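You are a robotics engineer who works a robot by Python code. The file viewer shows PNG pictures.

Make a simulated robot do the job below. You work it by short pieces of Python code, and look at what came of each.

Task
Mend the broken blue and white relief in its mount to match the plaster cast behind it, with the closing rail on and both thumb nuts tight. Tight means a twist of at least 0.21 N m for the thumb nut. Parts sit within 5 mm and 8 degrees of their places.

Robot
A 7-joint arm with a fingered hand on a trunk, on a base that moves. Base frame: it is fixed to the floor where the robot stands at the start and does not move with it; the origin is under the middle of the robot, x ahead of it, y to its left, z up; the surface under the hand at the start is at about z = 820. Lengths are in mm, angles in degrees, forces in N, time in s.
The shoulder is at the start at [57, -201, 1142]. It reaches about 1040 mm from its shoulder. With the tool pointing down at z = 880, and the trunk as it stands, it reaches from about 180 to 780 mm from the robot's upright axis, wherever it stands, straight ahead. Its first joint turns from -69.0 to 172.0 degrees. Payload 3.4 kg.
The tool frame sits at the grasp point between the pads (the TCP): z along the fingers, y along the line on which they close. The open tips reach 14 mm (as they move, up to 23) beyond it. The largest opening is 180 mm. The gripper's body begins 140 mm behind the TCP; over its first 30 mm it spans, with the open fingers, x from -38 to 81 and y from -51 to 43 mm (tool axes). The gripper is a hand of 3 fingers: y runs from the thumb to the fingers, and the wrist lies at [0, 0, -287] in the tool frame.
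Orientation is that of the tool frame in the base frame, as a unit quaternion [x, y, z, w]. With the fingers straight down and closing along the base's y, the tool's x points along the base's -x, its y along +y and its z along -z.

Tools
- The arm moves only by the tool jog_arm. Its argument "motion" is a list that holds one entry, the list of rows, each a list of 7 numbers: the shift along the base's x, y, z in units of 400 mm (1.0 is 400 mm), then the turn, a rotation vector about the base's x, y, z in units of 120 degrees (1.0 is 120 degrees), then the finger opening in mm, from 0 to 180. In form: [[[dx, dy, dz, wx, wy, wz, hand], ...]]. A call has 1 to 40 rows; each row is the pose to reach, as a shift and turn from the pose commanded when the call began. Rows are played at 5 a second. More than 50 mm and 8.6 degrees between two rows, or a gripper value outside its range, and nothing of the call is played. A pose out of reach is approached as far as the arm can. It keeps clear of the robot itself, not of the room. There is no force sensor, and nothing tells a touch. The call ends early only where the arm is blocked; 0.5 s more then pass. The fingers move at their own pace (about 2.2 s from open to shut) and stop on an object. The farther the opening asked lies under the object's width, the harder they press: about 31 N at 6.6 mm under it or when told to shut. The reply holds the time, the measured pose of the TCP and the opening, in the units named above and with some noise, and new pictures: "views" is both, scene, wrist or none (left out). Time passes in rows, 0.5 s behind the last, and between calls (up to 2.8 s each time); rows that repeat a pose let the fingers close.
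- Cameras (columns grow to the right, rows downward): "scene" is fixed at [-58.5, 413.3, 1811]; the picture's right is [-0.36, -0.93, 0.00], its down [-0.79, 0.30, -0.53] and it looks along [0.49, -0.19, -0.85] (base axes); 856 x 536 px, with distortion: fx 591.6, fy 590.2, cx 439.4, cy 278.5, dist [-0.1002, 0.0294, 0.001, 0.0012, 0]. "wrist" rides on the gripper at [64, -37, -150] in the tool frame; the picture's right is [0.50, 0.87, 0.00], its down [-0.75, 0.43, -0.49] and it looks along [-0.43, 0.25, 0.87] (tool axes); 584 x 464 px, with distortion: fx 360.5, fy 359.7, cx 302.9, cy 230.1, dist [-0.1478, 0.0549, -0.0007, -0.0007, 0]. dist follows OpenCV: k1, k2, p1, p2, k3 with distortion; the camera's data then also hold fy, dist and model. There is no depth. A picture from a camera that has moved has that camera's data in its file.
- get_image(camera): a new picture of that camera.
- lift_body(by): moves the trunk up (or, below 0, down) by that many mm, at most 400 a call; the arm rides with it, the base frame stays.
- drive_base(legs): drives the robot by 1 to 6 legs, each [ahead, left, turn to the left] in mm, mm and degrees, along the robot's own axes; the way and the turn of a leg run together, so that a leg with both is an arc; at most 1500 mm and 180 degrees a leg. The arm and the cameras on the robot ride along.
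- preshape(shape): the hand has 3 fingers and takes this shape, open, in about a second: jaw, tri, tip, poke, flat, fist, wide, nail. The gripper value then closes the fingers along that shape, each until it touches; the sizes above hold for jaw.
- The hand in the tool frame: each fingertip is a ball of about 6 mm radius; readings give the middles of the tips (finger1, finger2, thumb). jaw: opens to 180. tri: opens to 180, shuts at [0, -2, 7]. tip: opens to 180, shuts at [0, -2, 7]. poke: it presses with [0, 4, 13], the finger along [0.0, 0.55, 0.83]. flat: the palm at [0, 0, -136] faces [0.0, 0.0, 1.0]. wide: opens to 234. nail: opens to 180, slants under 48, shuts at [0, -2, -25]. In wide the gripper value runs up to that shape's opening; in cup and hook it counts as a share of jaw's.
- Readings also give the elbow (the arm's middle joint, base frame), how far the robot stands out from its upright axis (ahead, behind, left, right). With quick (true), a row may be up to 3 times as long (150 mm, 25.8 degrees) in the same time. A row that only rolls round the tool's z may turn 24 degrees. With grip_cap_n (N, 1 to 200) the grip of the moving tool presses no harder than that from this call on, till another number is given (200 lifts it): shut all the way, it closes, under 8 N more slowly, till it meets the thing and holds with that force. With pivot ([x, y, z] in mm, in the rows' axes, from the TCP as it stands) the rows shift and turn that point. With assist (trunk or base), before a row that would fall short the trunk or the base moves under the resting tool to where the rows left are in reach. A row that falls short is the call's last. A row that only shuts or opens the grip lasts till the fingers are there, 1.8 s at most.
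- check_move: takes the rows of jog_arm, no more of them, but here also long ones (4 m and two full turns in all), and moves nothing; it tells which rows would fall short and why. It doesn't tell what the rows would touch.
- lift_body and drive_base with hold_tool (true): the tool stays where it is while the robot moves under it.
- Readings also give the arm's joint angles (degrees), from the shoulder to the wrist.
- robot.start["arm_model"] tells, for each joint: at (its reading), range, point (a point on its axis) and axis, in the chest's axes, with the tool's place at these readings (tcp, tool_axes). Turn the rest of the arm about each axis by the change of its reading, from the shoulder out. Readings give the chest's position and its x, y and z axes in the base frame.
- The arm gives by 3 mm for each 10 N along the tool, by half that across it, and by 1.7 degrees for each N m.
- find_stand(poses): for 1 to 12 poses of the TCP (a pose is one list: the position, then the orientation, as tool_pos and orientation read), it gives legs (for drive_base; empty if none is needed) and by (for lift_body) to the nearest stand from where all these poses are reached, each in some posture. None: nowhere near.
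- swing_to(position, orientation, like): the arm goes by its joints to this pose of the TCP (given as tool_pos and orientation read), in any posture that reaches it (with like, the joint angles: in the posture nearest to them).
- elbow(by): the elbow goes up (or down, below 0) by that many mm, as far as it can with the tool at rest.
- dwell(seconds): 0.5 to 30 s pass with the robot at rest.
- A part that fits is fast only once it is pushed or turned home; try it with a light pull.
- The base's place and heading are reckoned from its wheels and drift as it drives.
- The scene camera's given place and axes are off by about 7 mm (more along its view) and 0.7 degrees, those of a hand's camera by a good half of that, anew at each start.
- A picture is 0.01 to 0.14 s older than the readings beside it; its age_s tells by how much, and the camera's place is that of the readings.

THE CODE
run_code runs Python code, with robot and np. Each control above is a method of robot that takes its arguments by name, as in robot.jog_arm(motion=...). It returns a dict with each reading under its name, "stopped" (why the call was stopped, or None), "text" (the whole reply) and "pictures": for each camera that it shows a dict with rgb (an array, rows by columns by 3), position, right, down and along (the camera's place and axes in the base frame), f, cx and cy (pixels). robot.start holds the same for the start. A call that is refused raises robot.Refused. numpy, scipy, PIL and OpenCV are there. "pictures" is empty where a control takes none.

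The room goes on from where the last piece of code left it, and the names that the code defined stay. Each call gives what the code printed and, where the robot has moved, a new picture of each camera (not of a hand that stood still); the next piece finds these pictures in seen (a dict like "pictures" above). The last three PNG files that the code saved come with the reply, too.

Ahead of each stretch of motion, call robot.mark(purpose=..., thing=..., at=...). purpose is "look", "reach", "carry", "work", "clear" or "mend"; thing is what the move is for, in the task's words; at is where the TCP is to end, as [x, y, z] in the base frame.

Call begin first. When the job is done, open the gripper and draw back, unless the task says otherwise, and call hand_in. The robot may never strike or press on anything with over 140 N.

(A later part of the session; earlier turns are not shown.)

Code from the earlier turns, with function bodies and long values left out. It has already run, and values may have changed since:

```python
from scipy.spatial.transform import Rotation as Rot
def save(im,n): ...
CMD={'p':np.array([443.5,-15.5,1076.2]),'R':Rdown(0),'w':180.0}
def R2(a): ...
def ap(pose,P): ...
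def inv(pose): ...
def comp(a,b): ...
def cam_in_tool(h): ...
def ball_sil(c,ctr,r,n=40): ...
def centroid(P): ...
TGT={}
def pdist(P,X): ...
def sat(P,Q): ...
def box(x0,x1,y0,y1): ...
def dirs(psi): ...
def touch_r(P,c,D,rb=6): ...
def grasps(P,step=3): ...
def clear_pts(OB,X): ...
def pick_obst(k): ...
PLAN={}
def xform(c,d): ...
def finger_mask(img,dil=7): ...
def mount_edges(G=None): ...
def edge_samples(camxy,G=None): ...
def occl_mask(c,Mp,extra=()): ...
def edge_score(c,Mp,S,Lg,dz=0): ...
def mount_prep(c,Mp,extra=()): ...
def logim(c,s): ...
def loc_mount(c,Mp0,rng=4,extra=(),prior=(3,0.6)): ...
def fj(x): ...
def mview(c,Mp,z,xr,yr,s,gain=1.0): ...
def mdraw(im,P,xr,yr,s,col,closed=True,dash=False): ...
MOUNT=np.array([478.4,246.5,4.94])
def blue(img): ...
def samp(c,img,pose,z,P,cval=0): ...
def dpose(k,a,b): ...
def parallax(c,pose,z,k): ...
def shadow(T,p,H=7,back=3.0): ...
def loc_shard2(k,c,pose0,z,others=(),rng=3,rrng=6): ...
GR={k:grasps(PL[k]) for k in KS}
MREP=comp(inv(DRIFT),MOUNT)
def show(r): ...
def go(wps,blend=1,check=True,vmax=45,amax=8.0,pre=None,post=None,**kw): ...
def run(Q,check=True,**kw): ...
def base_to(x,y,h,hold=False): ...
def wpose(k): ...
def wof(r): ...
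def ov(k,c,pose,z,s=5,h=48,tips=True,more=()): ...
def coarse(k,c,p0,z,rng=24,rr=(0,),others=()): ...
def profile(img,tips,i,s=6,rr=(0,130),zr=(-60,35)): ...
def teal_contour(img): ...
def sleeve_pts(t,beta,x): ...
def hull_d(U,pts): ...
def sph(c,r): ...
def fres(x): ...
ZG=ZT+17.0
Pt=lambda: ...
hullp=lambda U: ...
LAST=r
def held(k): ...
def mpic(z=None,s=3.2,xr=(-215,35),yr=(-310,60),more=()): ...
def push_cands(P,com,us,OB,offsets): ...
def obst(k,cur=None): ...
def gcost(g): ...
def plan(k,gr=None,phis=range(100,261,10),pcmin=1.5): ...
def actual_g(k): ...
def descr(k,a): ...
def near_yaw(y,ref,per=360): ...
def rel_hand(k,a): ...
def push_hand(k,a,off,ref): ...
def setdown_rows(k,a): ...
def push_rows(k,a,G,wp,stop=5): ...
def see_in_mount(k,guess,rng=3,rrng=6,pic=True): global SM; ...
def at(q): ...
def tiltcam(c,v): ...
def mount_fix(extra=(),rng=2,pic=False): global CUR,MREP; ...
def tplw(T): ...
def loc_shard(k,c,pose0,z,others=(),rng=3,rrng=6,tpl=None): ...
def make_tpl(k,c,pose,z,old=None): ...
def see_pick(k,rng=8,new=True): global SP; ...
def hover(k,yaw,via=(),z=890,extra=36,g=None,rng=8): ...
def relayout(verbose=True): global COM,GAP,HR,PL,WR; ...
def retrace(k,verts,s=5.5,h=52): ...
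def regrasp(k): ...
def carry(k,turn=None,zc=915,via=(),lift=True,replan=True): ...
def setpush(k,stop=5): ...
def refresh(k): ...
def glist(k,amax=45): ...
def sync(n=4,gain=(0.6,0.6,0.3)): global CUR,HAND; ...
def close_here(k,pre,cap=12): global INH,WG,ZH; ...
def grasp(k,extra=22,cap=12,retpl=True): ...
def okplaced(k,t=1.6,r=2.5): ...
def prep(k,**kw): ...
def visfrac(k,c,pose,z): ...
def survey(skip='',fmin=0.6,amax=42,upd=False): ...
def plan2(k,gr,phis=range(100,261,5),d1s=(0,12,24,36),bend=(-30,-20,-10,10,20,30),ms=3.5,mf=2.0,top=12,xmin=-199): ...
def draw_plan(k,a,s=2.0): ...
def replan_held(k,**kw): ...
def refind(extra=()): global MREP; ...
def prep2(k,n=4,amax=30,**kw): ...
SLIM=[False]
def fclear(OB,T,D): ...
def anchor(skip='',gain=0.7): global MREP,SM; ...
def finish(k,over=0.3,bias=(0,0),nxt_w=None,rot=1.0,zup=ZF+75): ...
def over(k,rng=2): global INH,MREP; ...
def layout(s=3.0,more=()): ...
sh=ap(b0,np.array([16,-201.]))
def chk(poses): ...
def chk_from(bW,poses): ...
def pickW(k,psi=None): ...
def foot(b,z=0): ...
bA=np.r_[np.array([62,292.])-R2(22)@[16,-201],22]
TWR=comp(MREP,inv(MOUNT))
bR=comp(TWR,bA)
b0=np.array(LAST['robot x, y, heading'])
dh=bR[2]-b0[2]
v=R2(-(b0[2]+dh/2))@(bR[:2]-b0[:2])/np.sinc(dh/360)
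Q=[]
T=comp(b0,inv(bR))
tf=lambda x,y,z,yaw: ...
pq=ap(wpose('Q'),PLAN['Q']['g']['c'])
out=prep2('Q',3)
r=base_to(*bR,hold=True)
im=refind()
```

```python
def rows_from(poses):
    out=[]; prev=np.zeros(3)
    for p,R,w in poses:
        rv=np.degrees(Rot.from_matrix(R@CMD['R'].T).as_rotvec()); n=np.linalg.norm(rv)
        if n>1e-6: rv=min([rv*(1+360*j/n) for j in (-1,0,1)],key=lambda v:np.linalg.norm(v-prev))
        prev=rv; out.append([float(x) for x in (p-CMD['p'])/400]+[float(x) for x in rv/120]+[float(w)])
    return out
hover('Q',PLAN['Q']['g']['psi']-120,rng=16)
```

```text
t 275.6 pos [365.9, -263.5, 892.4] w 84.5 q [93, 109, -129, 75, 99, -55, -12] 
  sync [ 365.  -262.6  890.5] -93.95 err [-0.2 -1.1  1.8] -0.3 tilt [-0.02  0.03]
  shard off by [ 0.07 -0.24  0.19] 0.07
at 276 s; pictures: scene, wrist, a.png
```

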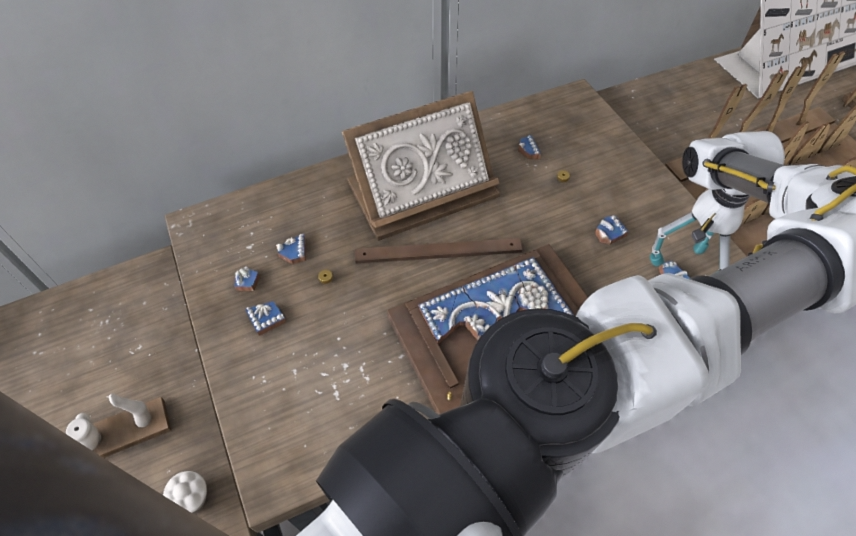

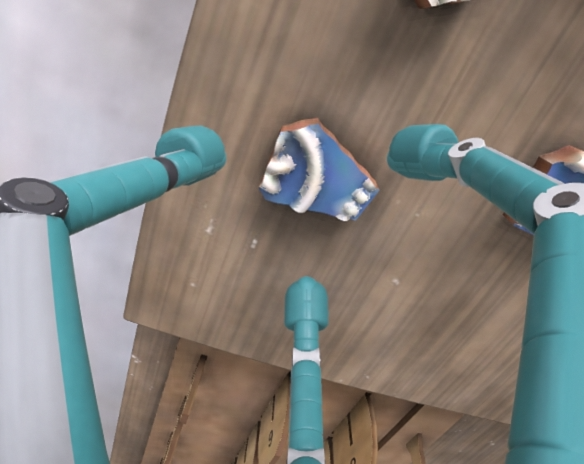

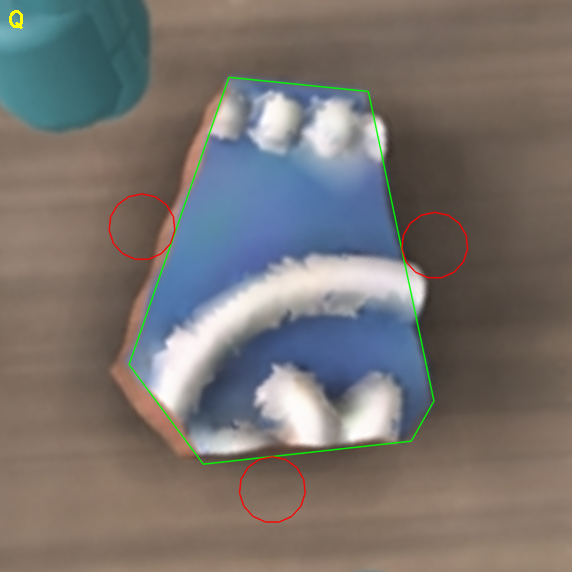

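```python
ok=grasp('Q')
if ok: print(carry('Q',turn=105))
```

```text
t 279.6 pos [366.2, -260.0, 839.9] w 44.8 q [87, 99, -141, 68, 117, -42, -19] 
  sync [ 365.1 -261.5  839.8] -93.58 err [-0.3  1.1  0.8] 0.1 tilt [-0.08  0.01]
  tips [[25.0, 13.3, 6.7], [-25.0, 14.8, 6.6], [0.4, -25.0, 5.9]] expected w 49.6
  moved by [ 1.75 -1.4   0.27] 0.08
Q cost 62 psi -93 al 0 gap 0 vm 9 pc 0 | phi 185 d 34 mu 14 arm 16 r 25 dy 28
   way [[-34.0, -3.0]]
t 284.2 pos [359.1, 190.1, 901.7] w 43.9 q [68, 95, -118, 138, 49, -57, -20] 
  sync [357.3 190.1 901.1] 6.01 err [ 0.7 -1.5  0.1] -0.1 tilt [-0.05  0.29]
  mount [484.24 246.62   4.14] shift at hand [-0.25 -2.55 -0.  ] tilt,dz [-0.    0.03 -0.09] n 141
  in hand [-0.16  0.58 -0.08] 0.1 43.9
True
at 284 s; pictures: scene, wrist, a.png, c.png
```

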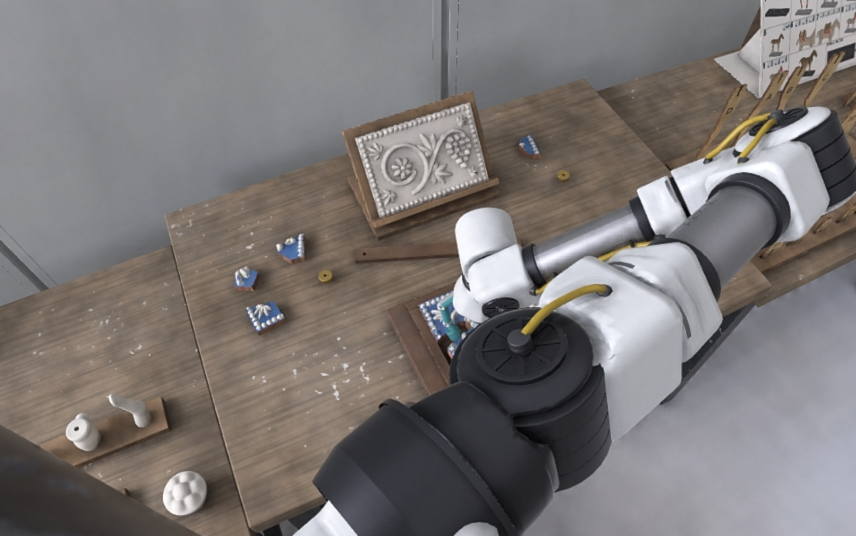

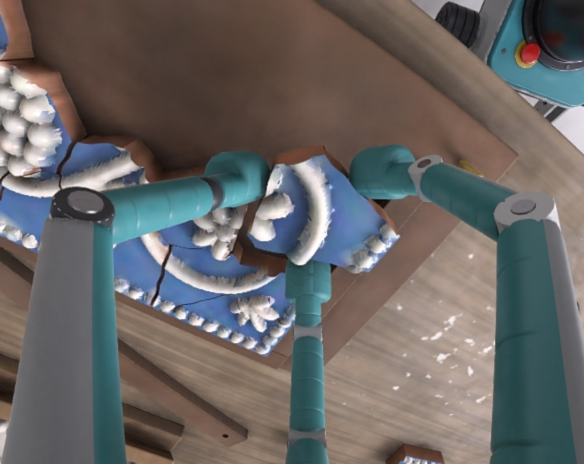

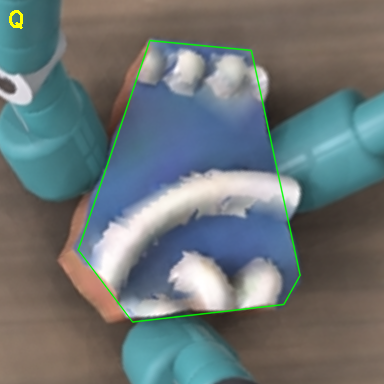

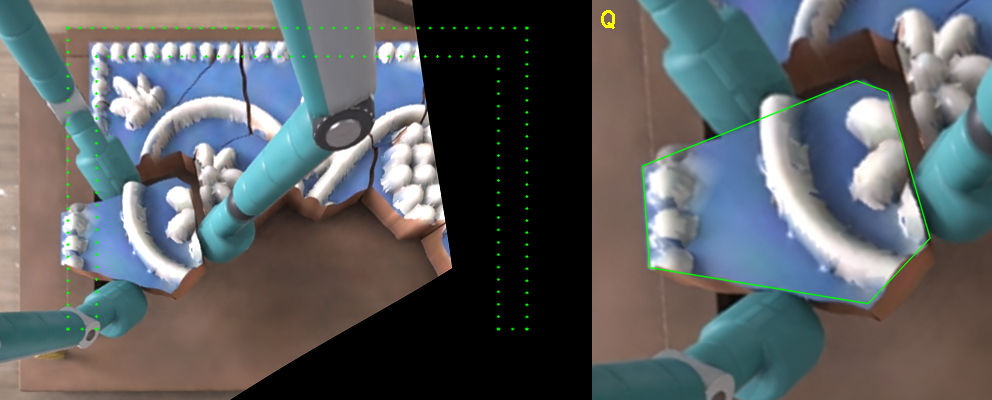

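```python
survey(fmin=0.5); print(MREP)
save(mpic(s=3.0,xr=(-215,35),yr=(-150,60)),'a.png')
```

```text
others (moved | vs target): {'G': ([0.7, 0.5, 0.2], [1.0, 0.9, -0.4]), 'J': ([0.6, 1.4, -0.2], [0.9, 1.5, -1.8]), 'H': ([1.4, 0.8, 1.2], [0.8, 1.7, 0.9]), 'L': ([0.7, 1.0, 1.6], [0.7, 1.4, 2.6])}
[484.24322052 246.62176896   4.14258931]
at 284 s; pictures: a.png
```

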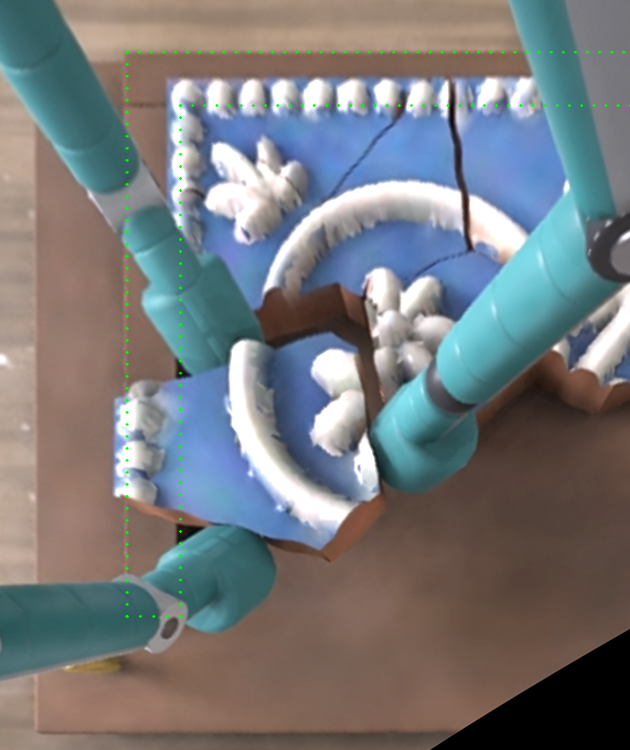

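```python
anchor('',0.7); setpush('Q',7); anchor('Q',1.0); survey('Q'); print(dpose('Q',SM,TGT['Q']))
```

```text
anchor [0.5  0.65] ['G', 'J', 'H', 'L']
t 286.5 pos [356.8, 189.2, 866.9] w 55.4 q [65, 91, -120, 134, 45, -54, -17] 
t 290.1 pos [346.7, 193.6, 868.9] w 39.3 q [60, 92, -117, 135, 43, -54, -43] 
  sync [346.9 193.5 868.2] 34.3 err [-1.   0.2  0.3] 0.3 tilt [-0.13  0.  ]
  mount [485.68 247.73   4.11] shift at hand [ 0.96  0.5  -0.03] tilt,dz [ 0.06 -0.01  0.39] n 163
   Q vs guess [ 0.64  0.08 -1.21] vs target [-6.33 -0.53 -1.21] 0.1
   others (moved | vs target): {'J': ([-0.2, 0.3, -0.3], [0.0, 0.3, -1.9])}
[-6.33 -0.53 -1.21]
at 290 s; pictures: scene, wrist, a.png
```

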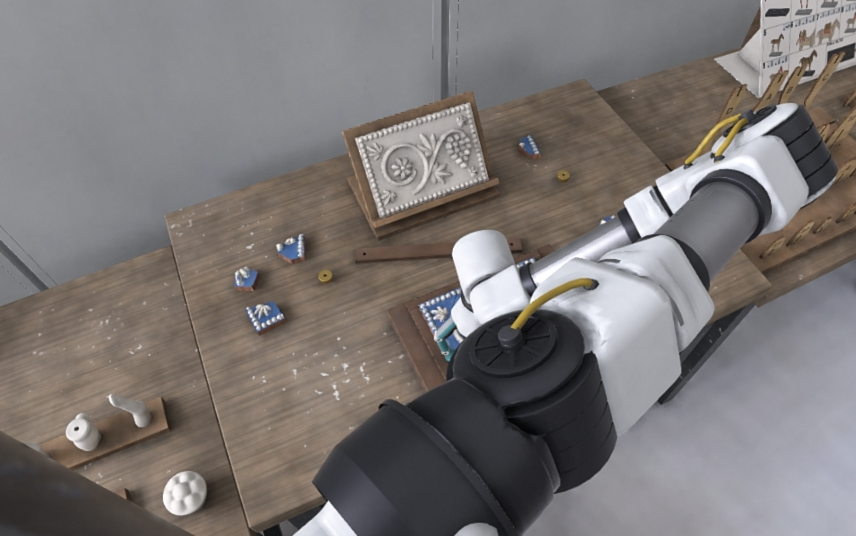

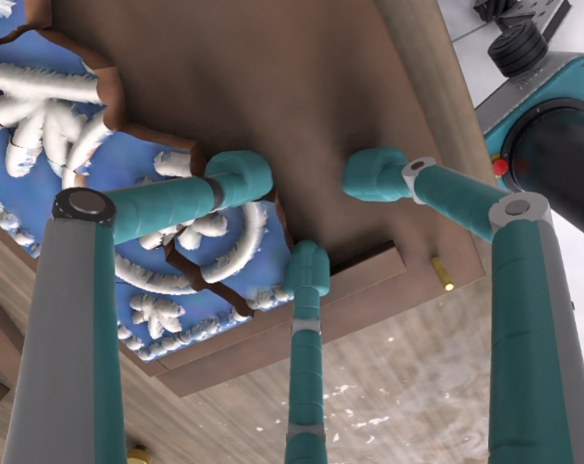

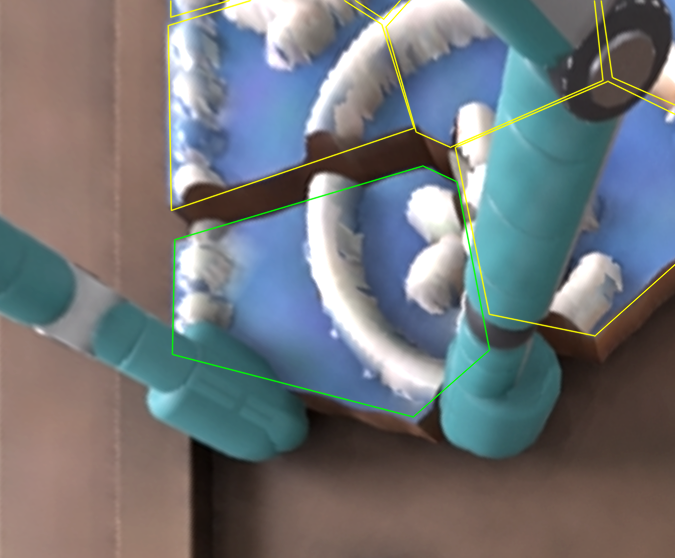

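```python
finish('Q',over=0.4,nxt_w=wof(PLAN['R']['g']['r'])+30)
SLIM[0]=False
out=prep2('R',4); save(np.hstack([draw_plan('R',a,1.2) for a in out[:3]]),'c.png')
```

```text
t 292.6 pos [346.0, 191.5, 926.9] w 72.4 q [63, 98, -110, 143, 51, -61, -50] 
  sync [346.2 191.7 926.1] 35.38 err [-1.1 -1.4  0.6] -0.2 tilt [-0.15 -0.05]
  mount [484.65 247.49   4.18] shift at hand [-0.96 -0.41  0.07] tilt,dz [0.06 0.01 0.22] n 227
   anchor [ 0.31 -0.05] ['A', 'F', 'M', 'N', 'J', 'L']
   Q vs guess [0.01 0.01 0.02] vs target [-0.57 -0.22 -0.67] 0.09
R cost 71 psi 48 al 14 gap 144 vm 6 pc 6 | phi 165 d 36 mu 14 arm 12 r 19 dy -56
    way [[-35.0, 9.0]]
R cost 99 psi 84 al 22 gap 154 vm 3 pc 6 | phi 210 d 34 mu 15 arm 8 r 13 dy -47
    way [[-29.0, -17.0]]
at 293 s; pictures: scene, wrist, b.png, c.png
```

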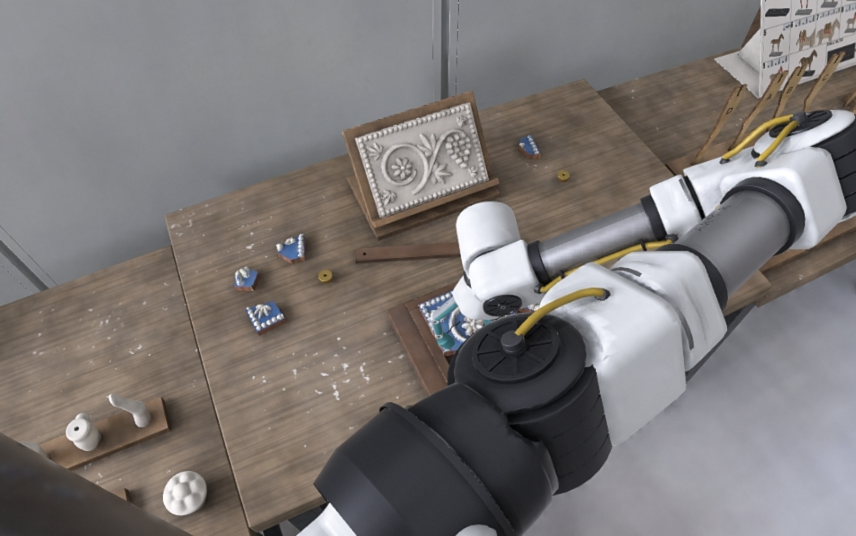

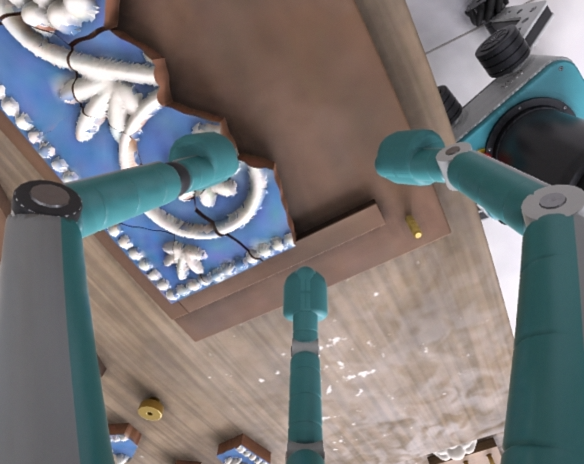

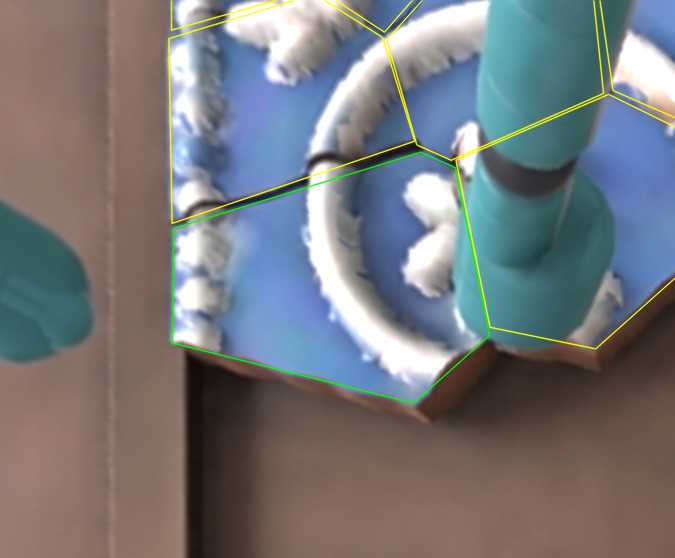

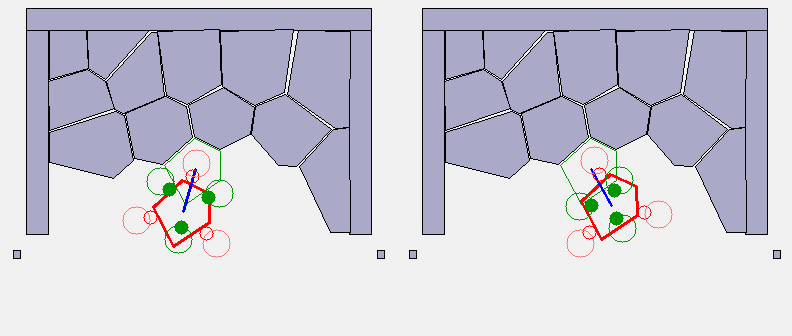

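```python
p=ap(wpose('R'),PLAN['R']['g']['c'])
t=chk([[360,20,920,42],[*p,890,50],[*p,839,52]]); print(t)
if t.startswith('every'): hover('R',48,extra=30)
```

```text
every row is in reach
fingertips at the last pose, as now bent (base frame): [[341.0, -145.0, 832.0], [387.0, -86.0, 831.0], [415.0, -155.0, 832.0]]
t 295.1 pos [379.2, -129.6, 889.2] w 72.7 q [64, 108, -112, 101, 90, -43, -125] 
  sync [ 379.1 -130.   889.9] 47.26 err [ 0.2  0.3 -0.4] 0.0 tilt [0.14 0.48]
  shard off by [ 0.45 -0.16  0.64] 0.04
at 295 s; pictures: scene, wrist, a.png
```

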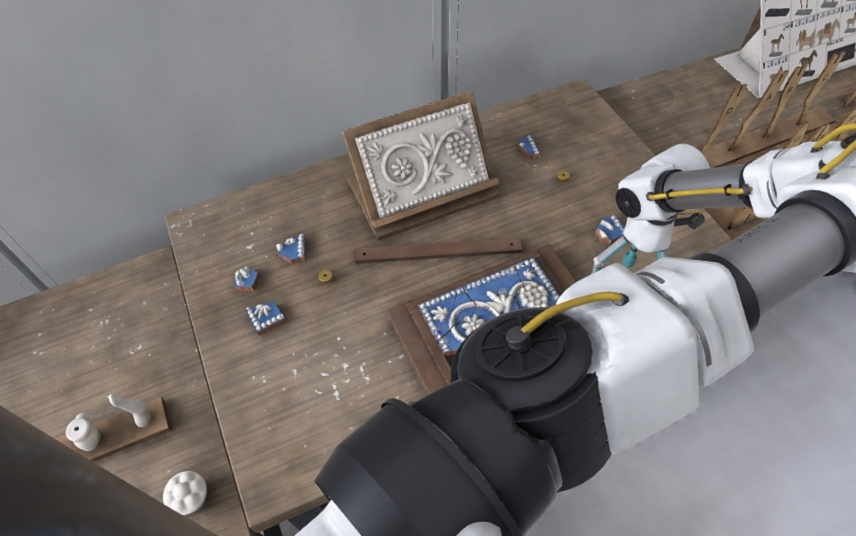

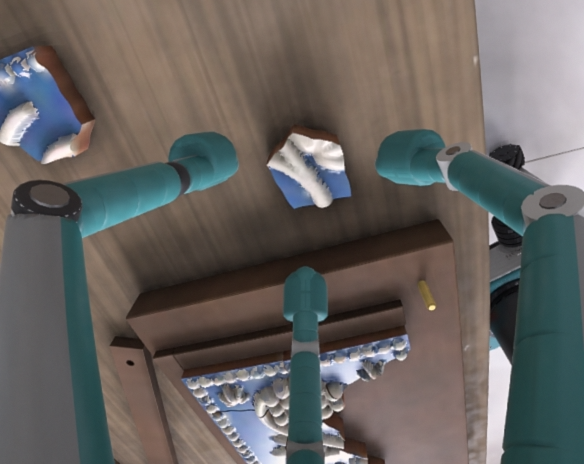

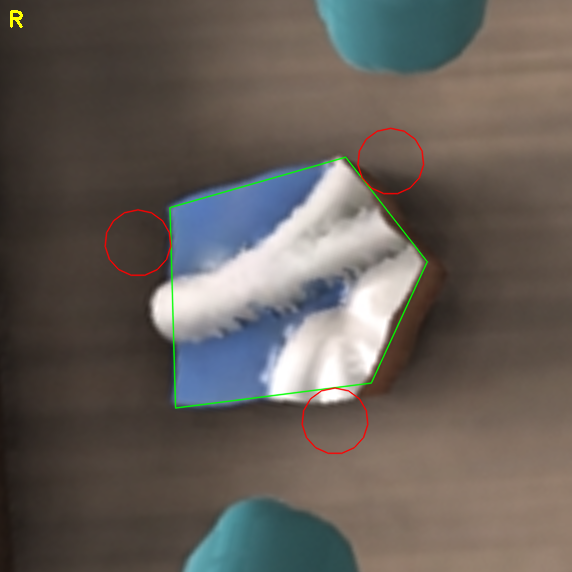

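```python
ok=grasp('R',extra=14)
if ok: print(carry('R',turn=35)); survey(fmin=0.5)
```

```text
t 298.8 pos [382.5, -127.0, 839.5] w 43.5 q [63, 102, -118, 96, 90, -36, -124] 
  sync [ 380.7 -128.7  839.6] 47.78 err [ 2.   2.8 -0. ] -0.2 tilt [-0.06 -0.13]
  tips [[23.1, 14.7, 6.1], [-22.1, 12.8, 6.6], [0.4, -25.6, 5.5]] expected w 43.8
  moved by [2.18 1.68 1.51] 0.03
R cost 65 psi 46 al 0 gap 0 vm 9 pc 0 | phi 165 d 36 mu 14 arm 12 r 19 dy -55
   way [[-35.0, 9.0]]
t 301.7 pos [342.9, 123.5, 901.8] w 43.1 q [61, 104, -114, 136, 51, -52, -101] 
  sync [343.2 123.6 901.1] 77.0 err [-1.1 -1.2  0.8] 0.4 tilt [0.14 0.05]
  mount [485.86 246.95   3.78] shift at hand [ 0.04  0.47 -0.4 ] tilt,dz [0.09 0.01 0.36] n 241
  in hand [ 0.69  0.17 -0.3 ] 0.06 43.1
True
   others (moved | vs target): {'F': ([0.5, 0.2, -0.6], [1.0, 1.4, 0.3]), 'N': ([0.5, 0.3, -0.1], [0.9, 1.2, 1.8]), 'J': ([0.0, 0.5, 0.3], [0.3, 0.6, -1.2]), 'Q': ([-0.4, 0.5, 2.1], [-1.0, 0.3, 1.4])}
at 302 s; pictures: scene, wrist, a.png, c.png
```

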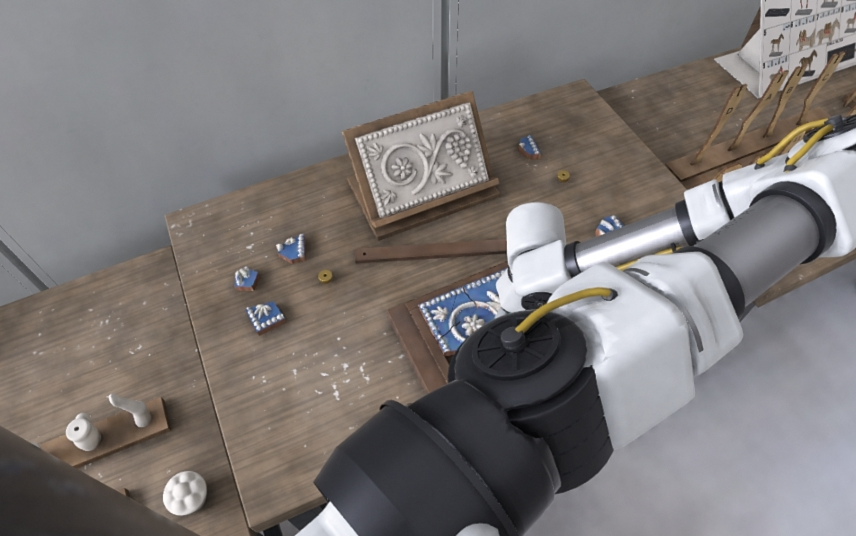

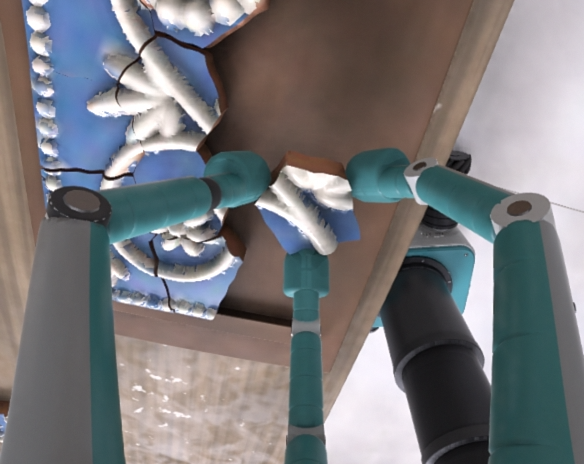

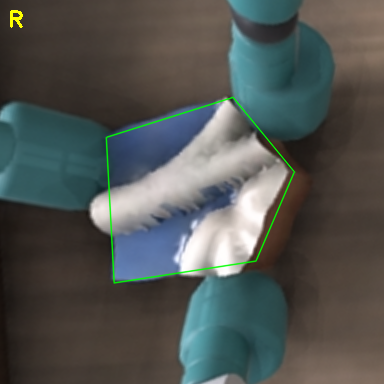

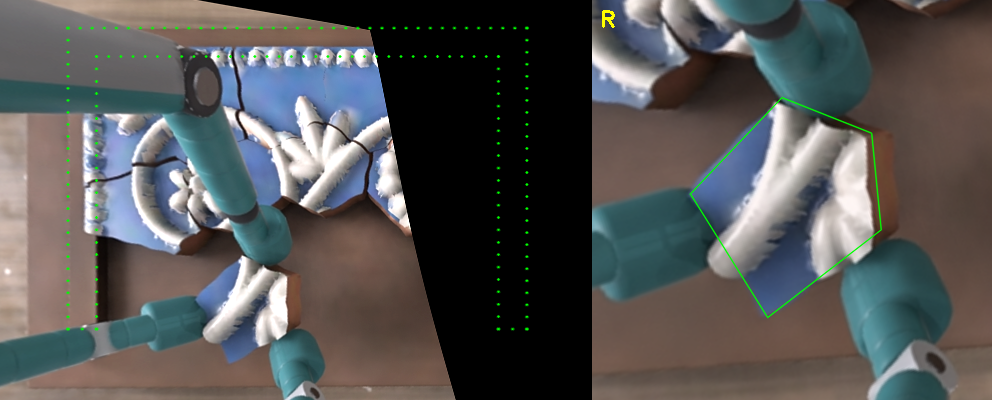

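```python
setpush('R',7); anchor('R',1.0); survey('R'); print(dpose('R',SM,TGT['R']))
```

```text
t 304.0 pos [343.3, 125.5, 865.4] w 52.3 q [59, 99, -117, 132, 46, -47, -96] 
t 308.2 pos [342.2, 125.2, 869.1] w 24.9 q [67, 100, -124, 132, 46, -48, -42] 
  sync [341.9 124.5 868.3] 21.89 err [0.6 0.4 0.8] 0.1 tilt [ 0.03 -0.12]
  mount [484.31 248.56   4.04] shift at hand [-0.99  0.96  0.26] tilt,dz [0.02 0.01 0.08] n 181
   R vs guess [3.14 0.31 1.28] vs target [-3.62  2.12  1.28] 0.06
   anchor [ 0.82 -0.25] ['P', 'G', 'J']
   others (moved | vs target): {'P': ([0.2, 0.1, 0.3], [1.2, -0.5, 0.8]), 'G': ([0.2, -0.5, 3.4], [0.5, -0.1, 2.8]), 'J': ([-0.7, 0.4, -0.8], [-0.4, 0.5, -2.4])}
[-4.44  2.37  1.28]
at 308 s; pictures: scene, wrist, a.png
```

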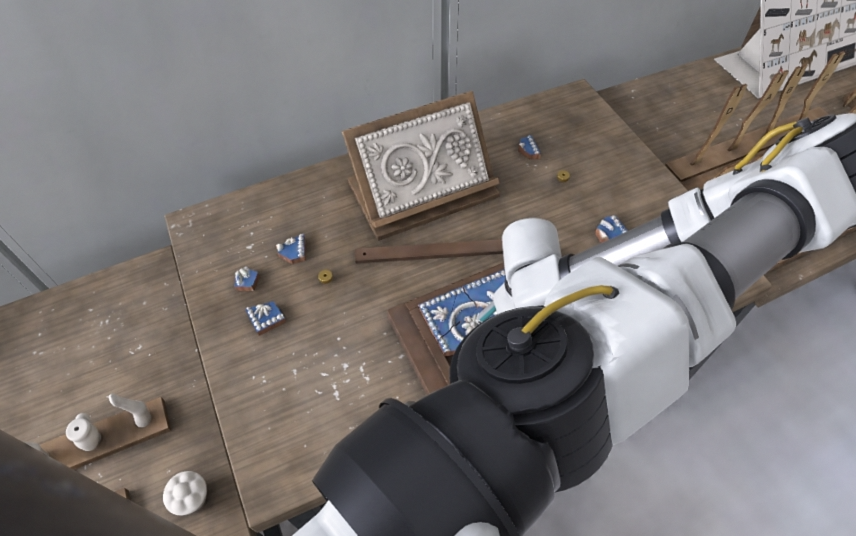

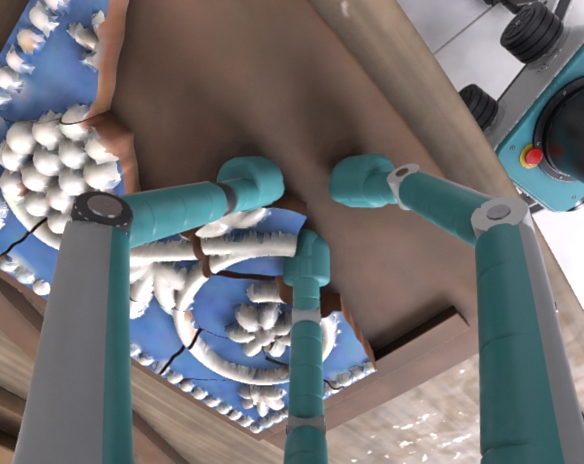

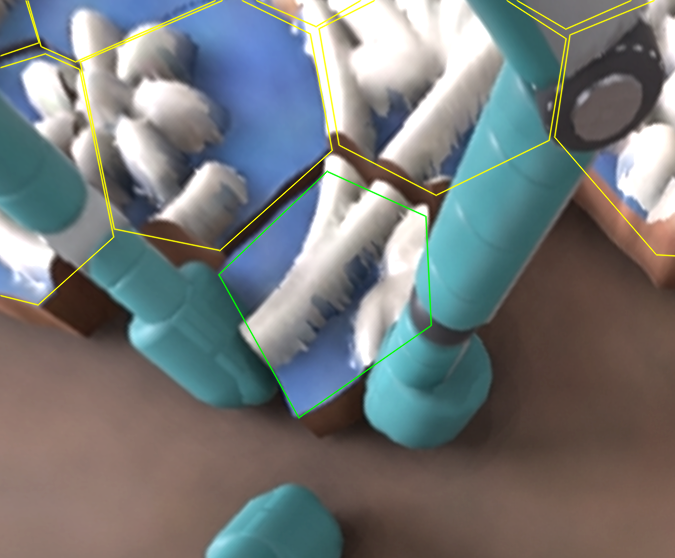

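```python
finish('R',over=0.2,nxt_w=70)
out=prep2('B',4); save(np.hstack([draw_plan('B',a,1.2) for a in out[:3]]),'c.png')
```

```text
t 310.9 pos [340.3, 124.5, 925.6] w 67.3 q [67, 107, -116, 139, 54, -56, -47] 
  sync [339.8 124.7 925.8] 20.54 err [-0.2  0.5 -0.3] -0.1 tilt [-0.02 -0.05]
  mount [484.33 249.19   4.26] shift at hand [-0.34  0.27  0.22] tilt,dz [ 0.02 -0.02  0.44] n 307
   anchor [0.52 0.01] ['P', 'G', 'N', 'J', 'H']
   R vs guess [-0.01 -0.   -0.03] vs target [-0.32  0.53 -0.22] 0.04
Traceback (most recent call last):
  File "code109", line 3, in <module>
    out=prep2('B',4); save(np.hstack([draw_plan('B',a,1.2) for a in out[:3]]),'c.png')
  File "code77", line 13, in prep2
    out.sort(key=lambda a:a['cost']); PLAN[k]=out[0]; return out
                                              ~~~^^^
IndexError: list index out of range
at 311 s; pictures: scene, wrist, b.png
```

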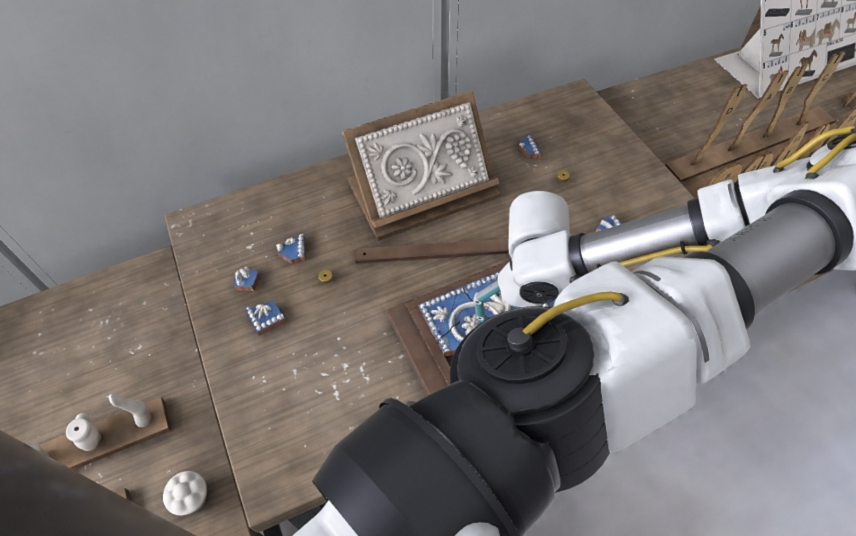

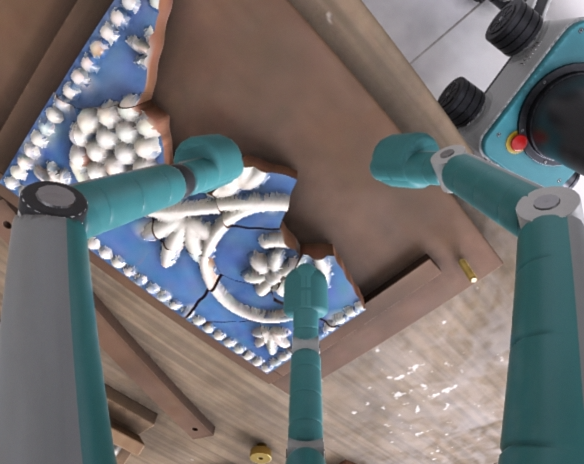

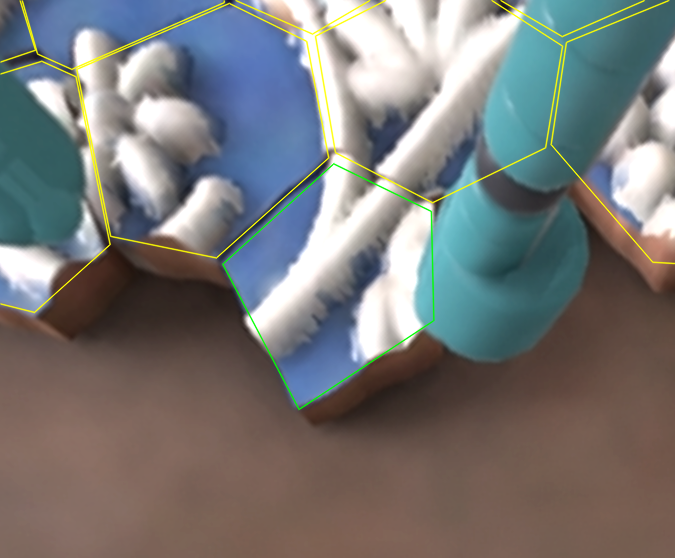

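```python
SLIM[0]=True
print([(round(g['psi']),round(g['al']),round(g['vm']),round(g.get('pc',0)),round(g['gap'])) for g in GR['B']])
try:
    out=prep2('B',4); save(np.hstack([draw_plan('B',a,1.5) for a in out[:3]]),'c.png')
except Exception as e: print(e)
```

```text
[(0, 27, 0, 0, 141), (3, 17, 0, 0, 141), (6, 20, 0, 0, 141), (9, 23, 0, 0, 141), (12, 30, 0, 0, 155), (15, 27, 0, 0, 155), (18, 24, 0, 0, 155), (21, 22, 0, 0, 155), (24, 19, 2, 0, 155), (27, 20, 4, 13, 155), (30, 23, 4, 12, 155), (33, 26, 2, 0, 155), (36, 29, 0, 0, 155), (39, 18, 0, 0, 141), (42, 6, 0, 0, 126), (45, 5, 0, 0, 127), (48, 17, 0, 0, 142), (51, 31, 0, 0, 159), (54, 32, 2, 0, 163), (57, 29, 3, 18, 163), (60, 26, 4, 21, 163), (63, 23, 2, 0, 163), (66, 24, 0, 0, 163), (69, 26, 0, 0, 163), (72, 29, 0, 0, 163), (75, 32, 0, 0, 163), (78, 35, 2, 0, 163), (81, 31, 0, 0, 156), (84, 22, 0, 0, 140), (87, 19, 0, 0, 140), (90, 16, 0, 0, 140), (93, 30, 0, 0, 140), (96, 31, 2, 0, 141), (99, 28, 4, 36, 141), (102, 25, 6, 34, 141), (105, 22, 8, 31, 141), (108, 22, 7, 29, 141), (111, 25, 5, 26, 141), (114, 28, 3, 24, 141), (117, 31, 1, 0, 141)]
B cost 81 psi 105 al 22 gap 141 vm 8 pc 31 | phi 190 d 44 mu 14 arm 11 r 18 dy -20
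    way [[-43.0, -8.0]]
B cost 84 psi 27 al 20 gap 155 vm 4 pc 13 | phi 190 d 28 mu 14 arm 11 r 18 dy 58
    way [[-28.0, -5.0]]
B cost 106 psi 114 al 28 gap 141 vm 3 pc 24 | phi 190 d 48 mu 14 arm 11 r 18 dy -29
    way [[-47.0, -8.0]]
B cost 113 psi 60 al 26 gap 163 vm 4 pc 21 | phi 190 d 52 mu 14 arm 11 r 18 dy 25
    way [[-51.0, -9.0]]
at 311 s; pictures: c.png
```

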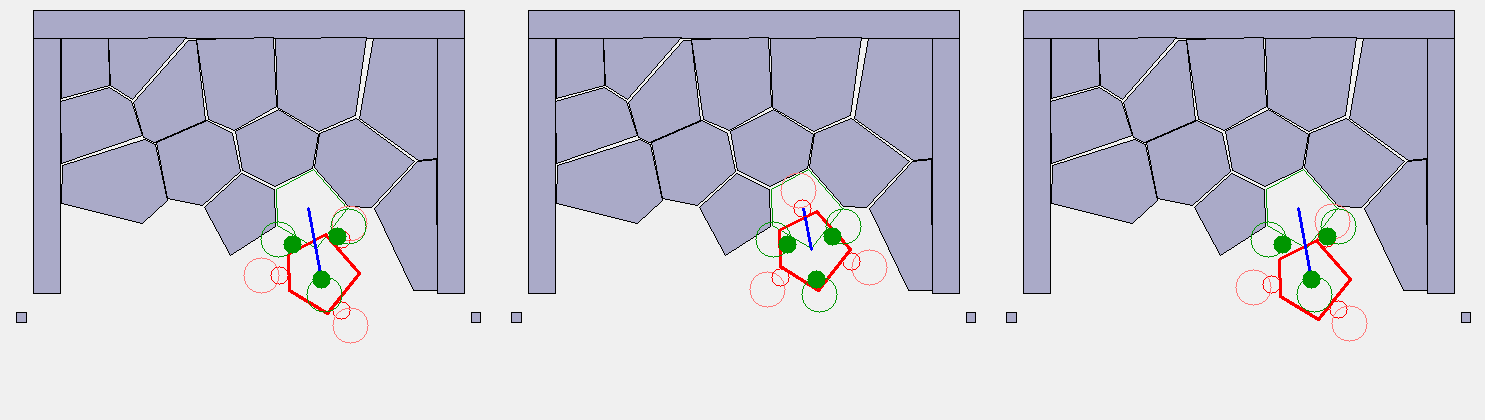

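```python
p=ap(wpose('B'),PLAN['B']['g']['c']); print(p)
t=chk([[480,340,920,0],[*p,890,-15],[*p,839,-15]]); print(t)
if t.startswith('every'): hover('B',-15,extra=32)
```

```text
[686.09966632 542.71610697]
every row is in reach
fingertips at the last pose, as now bent (base frame): [[658.0, 571.0, 830.0], [726.0, 553.0, 830.0], [676.0, 503.0, 830.0]]
t 314.4 pos [687.9, 543.6, 888.4] w 73.4 q [74, 26, -98, 64, 83, -70, -13] 
  sync [686.8 543.1 889.7] -15.69 err [ 1.2  0.6 -1.1] -0.0 tilt [-0.28  0.15]
  shard off by [-0.22 -0.02  0.01] 0.06
at 314 s; pictures: scene, wrist, a.png
```

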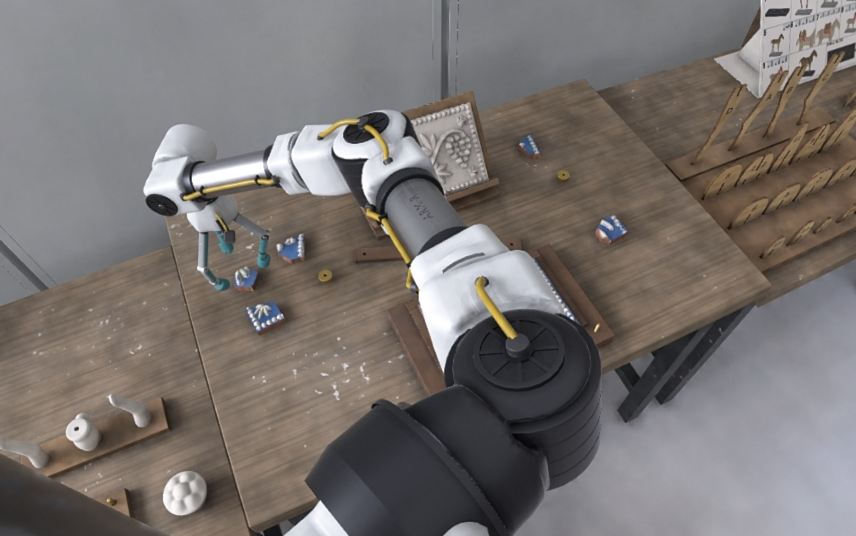

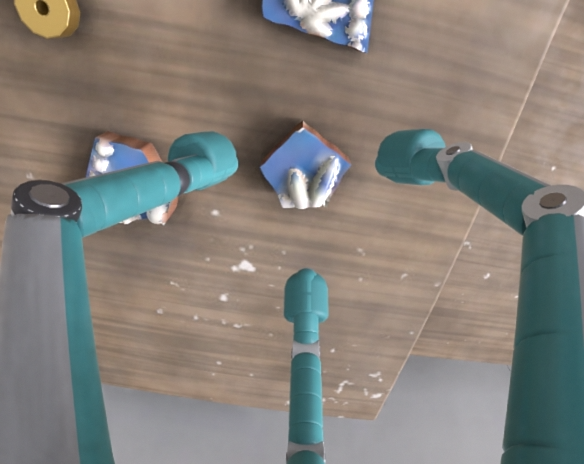

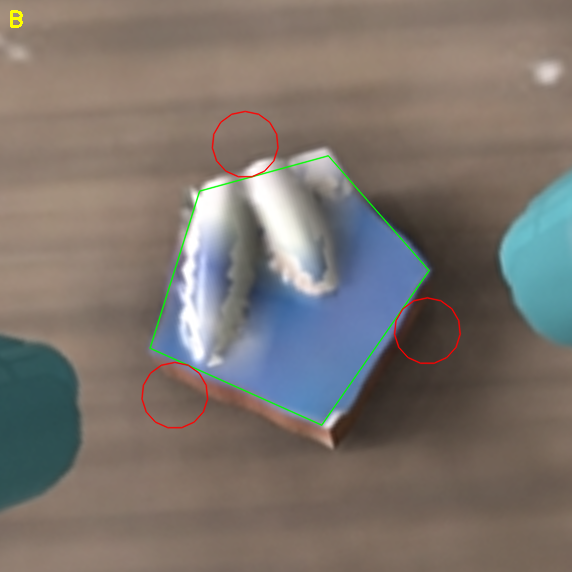

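```python
ok=grasp('B',extra=18)
if ok: print(carry('B',turn=85)); survey(fmin=0.5)
```

```text
t 318.2 pos [685.5, 542.5, 840.6] w 39.8 q [70, 22, -100, 58, 82, -66, -15] 
  sync [685.8 542.5 839.8] -15.69 err [-0.1 -0.4  0.5] -0.0 tilt [-0.06  0.01]
  tips [[22.3, 12.2, 5.8], [-21.4, 12.5, 7.0], [-0.2, -23.2, 5.6]] expected w 42.7
  moved by [1.7  1.45 0.05] 0.04
B cost 67 psi -15 al 0 gap 0 vm 9 pc 0 | phi 190 d 44 mu 14 arm 11 r 18 dy -20
   way [[-43.0, -8.0]]
t 322.6 pos [342.3, 64.3, 898.7] w 38.4 q [64, 109, -116, 131, 57, -48, -101] 
  sync [342.   63.1 900.6] 64.68 err [ 0.7  1.3 -1.7] -0.1 tilt [ 0.08 -0.02]
  mount [485.79 248.37   4.15] shift at hand [ 0.56 -0.58 -0.12] tilt,dz [-0.06  0.13 -0.62] n 218
  in hand [ 0.41 -0.02 -1.29] 0.04 38.4
True
   others (moved | vs target): {'I': ([1.0, 0.0, 0.3], [1.2, -0.9, 0.0]), 'P': ([-0.6, -0.3, -0.2], [0.4, -0.9, 0.4]), 'G': ([0.7, 0.5, 1.1], [1.0, 0.9, 0.5]), 'R': ([0.4, 0.8, 1.0], [0.1, 1.3, 0.8])}
at 323 s; pictures: scene, wrist, a.png, c.png
```

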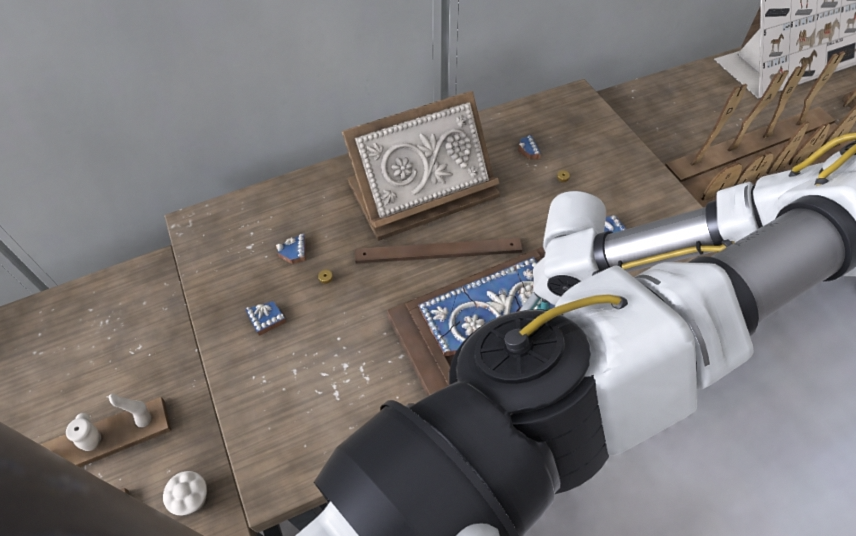

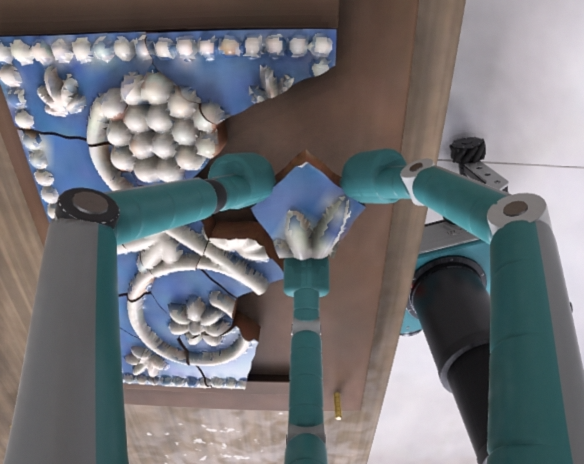

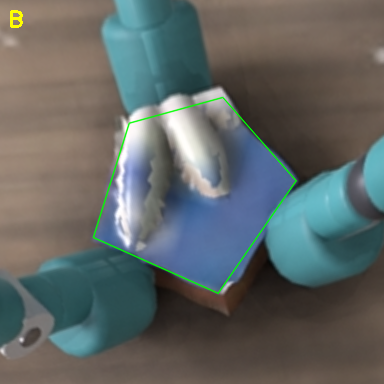

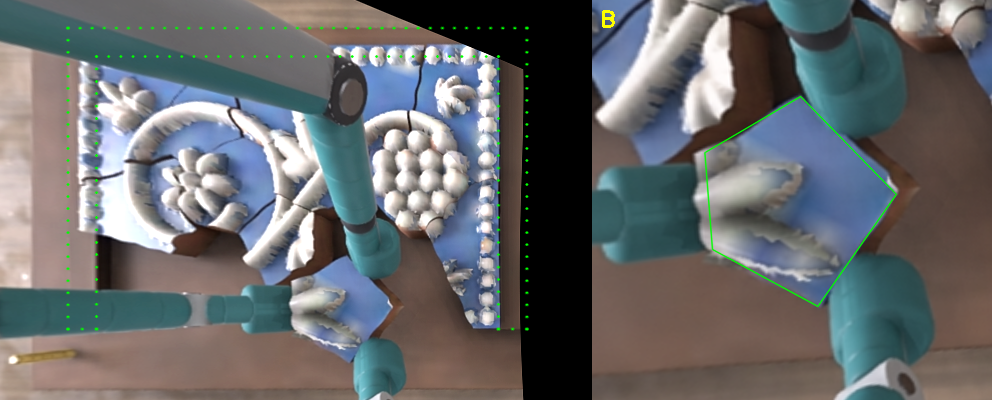

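```python
anchor('',0.6); setpush('B',8); anchor('B',1.0); survey('B'); print(dpose('B',SM,TGT['B']))
```

```text
anchor [0.32 0.15] ['I', 'P', 'G', 'R']
t 324.9 pos [341.9, 61.7, 869.2] w 49.4 q [63, 105, -120, 128, 54, -44, -98] 
t 328.5 pos [348.2, 65.2, 869.2] w 22.4 q [65, 104, -121, 127, 54, -44, -77] 
  sync [347.8  65.4 868.4] 44.59 err [ 0.7 -0.2  1.1] 0.1 tilt [0.07 0.12]
  mount [485.66 248.55   4.24] shift at hand [-0.15 -0.21  0.09] tilt,dz [ 0.07 -0.16  0.73] n 220
   B vs guess [1.72 0.72 0.18] vs target [-6.16 -0.66  0.18] 0.09
   anchor [-0.21  0.69] ['P', 'R']
   others (moved | vs target): {'P': ([-0.7, -0.3, -0.1], [0.3, -0.9, 0.4]), 'R': ([0.7, 0.3, 2.5], [0.4, 0.9, 2.3])}
[-5.95 -1.35  0.18]
at 329 s; pictures: scene, wrist, a.png
```

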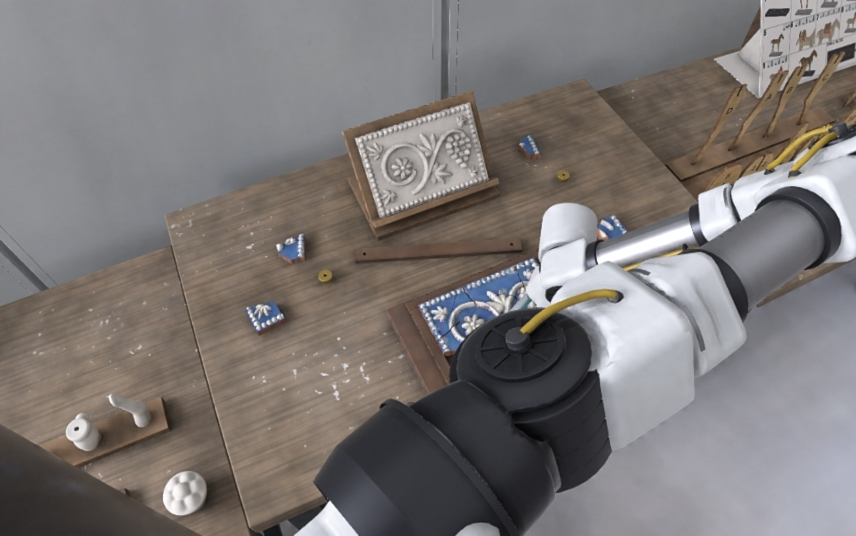

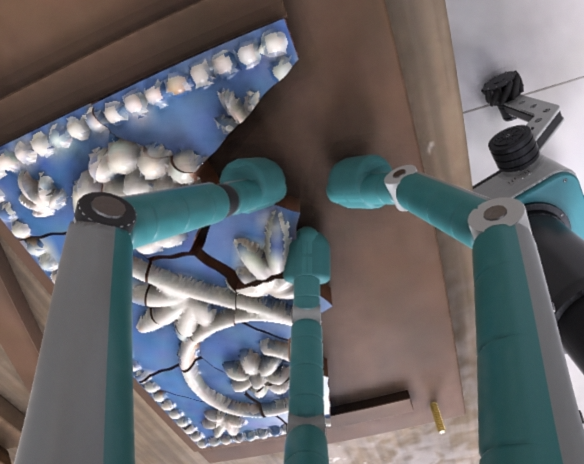

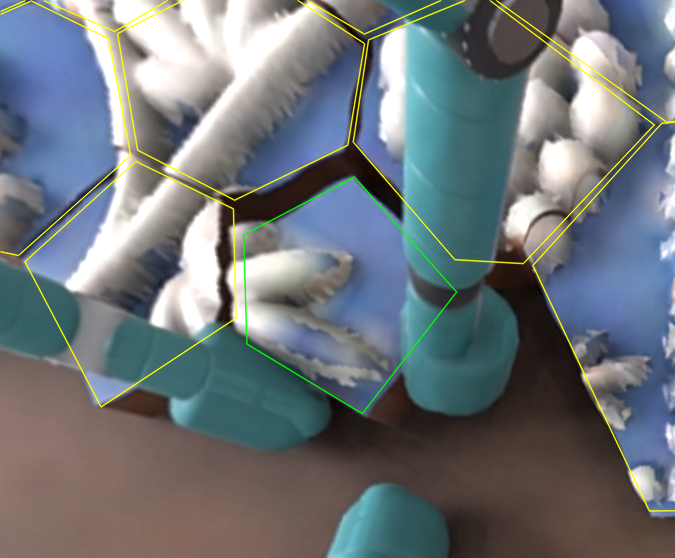

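```python
finish('B',over=0.2,nxt_w=75)
try:
    out=prep2('C',4); save(np.hstack([draw_plan('C',a,1.5) for a in out[:3]]),'c.png')
except Exception as e: print(e)
```

```text
t 331.2 pos [346.7, 65.6, 925.5] w 71.5 q [64, 112, -112, 134, 61, -52, -83] 
  sync [346.5  65.3 925.8] 44.59 err [-0.9 -0.6 -0.2] 0.3 tilt [0.08 0.09]
  mount [485.78 248.69   4.23] shift at hand [ 0.37 -0.52 -0.  ] tilt,dz [-0.04  0.08 -0.4 ] n 367
   anchor [0.08 0.2 ] ['I', 'F', 'P', 'J', 'R']
   B vs guess [-0.    0.    0.01] vs target [-1.5   0.74  0.1 ] 0.09
C cost 61 psi 96 al 12 gap 128 vm 14 pc 42 | phi 150 d 32 mu 19 arm 16 r 24 dy -17
    way [[-28.0, 16.0]]
C cost 62 psi 105 al 5 gap 128 vm 9 pc 50 | phi 150 d 32 mu 19 arm 16 r 24 dy -26
    way [[-28.0, 16.0]]
C cost 73 psi 114 al 14 gap 128 vm 5 pc 57 | phi 150 d 32 mu 19 arm 16 r 24 dy -35
    way [[-28.0, 16.0]]
C cost 70 psi 87 al 21 gap 128 vm 10 pc 35 | phi 180 d 38 mu 12 arm 15 r 17 dy 21
    way [[-38.0, 0.0]]
at 331 s; pictures: scene, wrist, b.png, c.png
```

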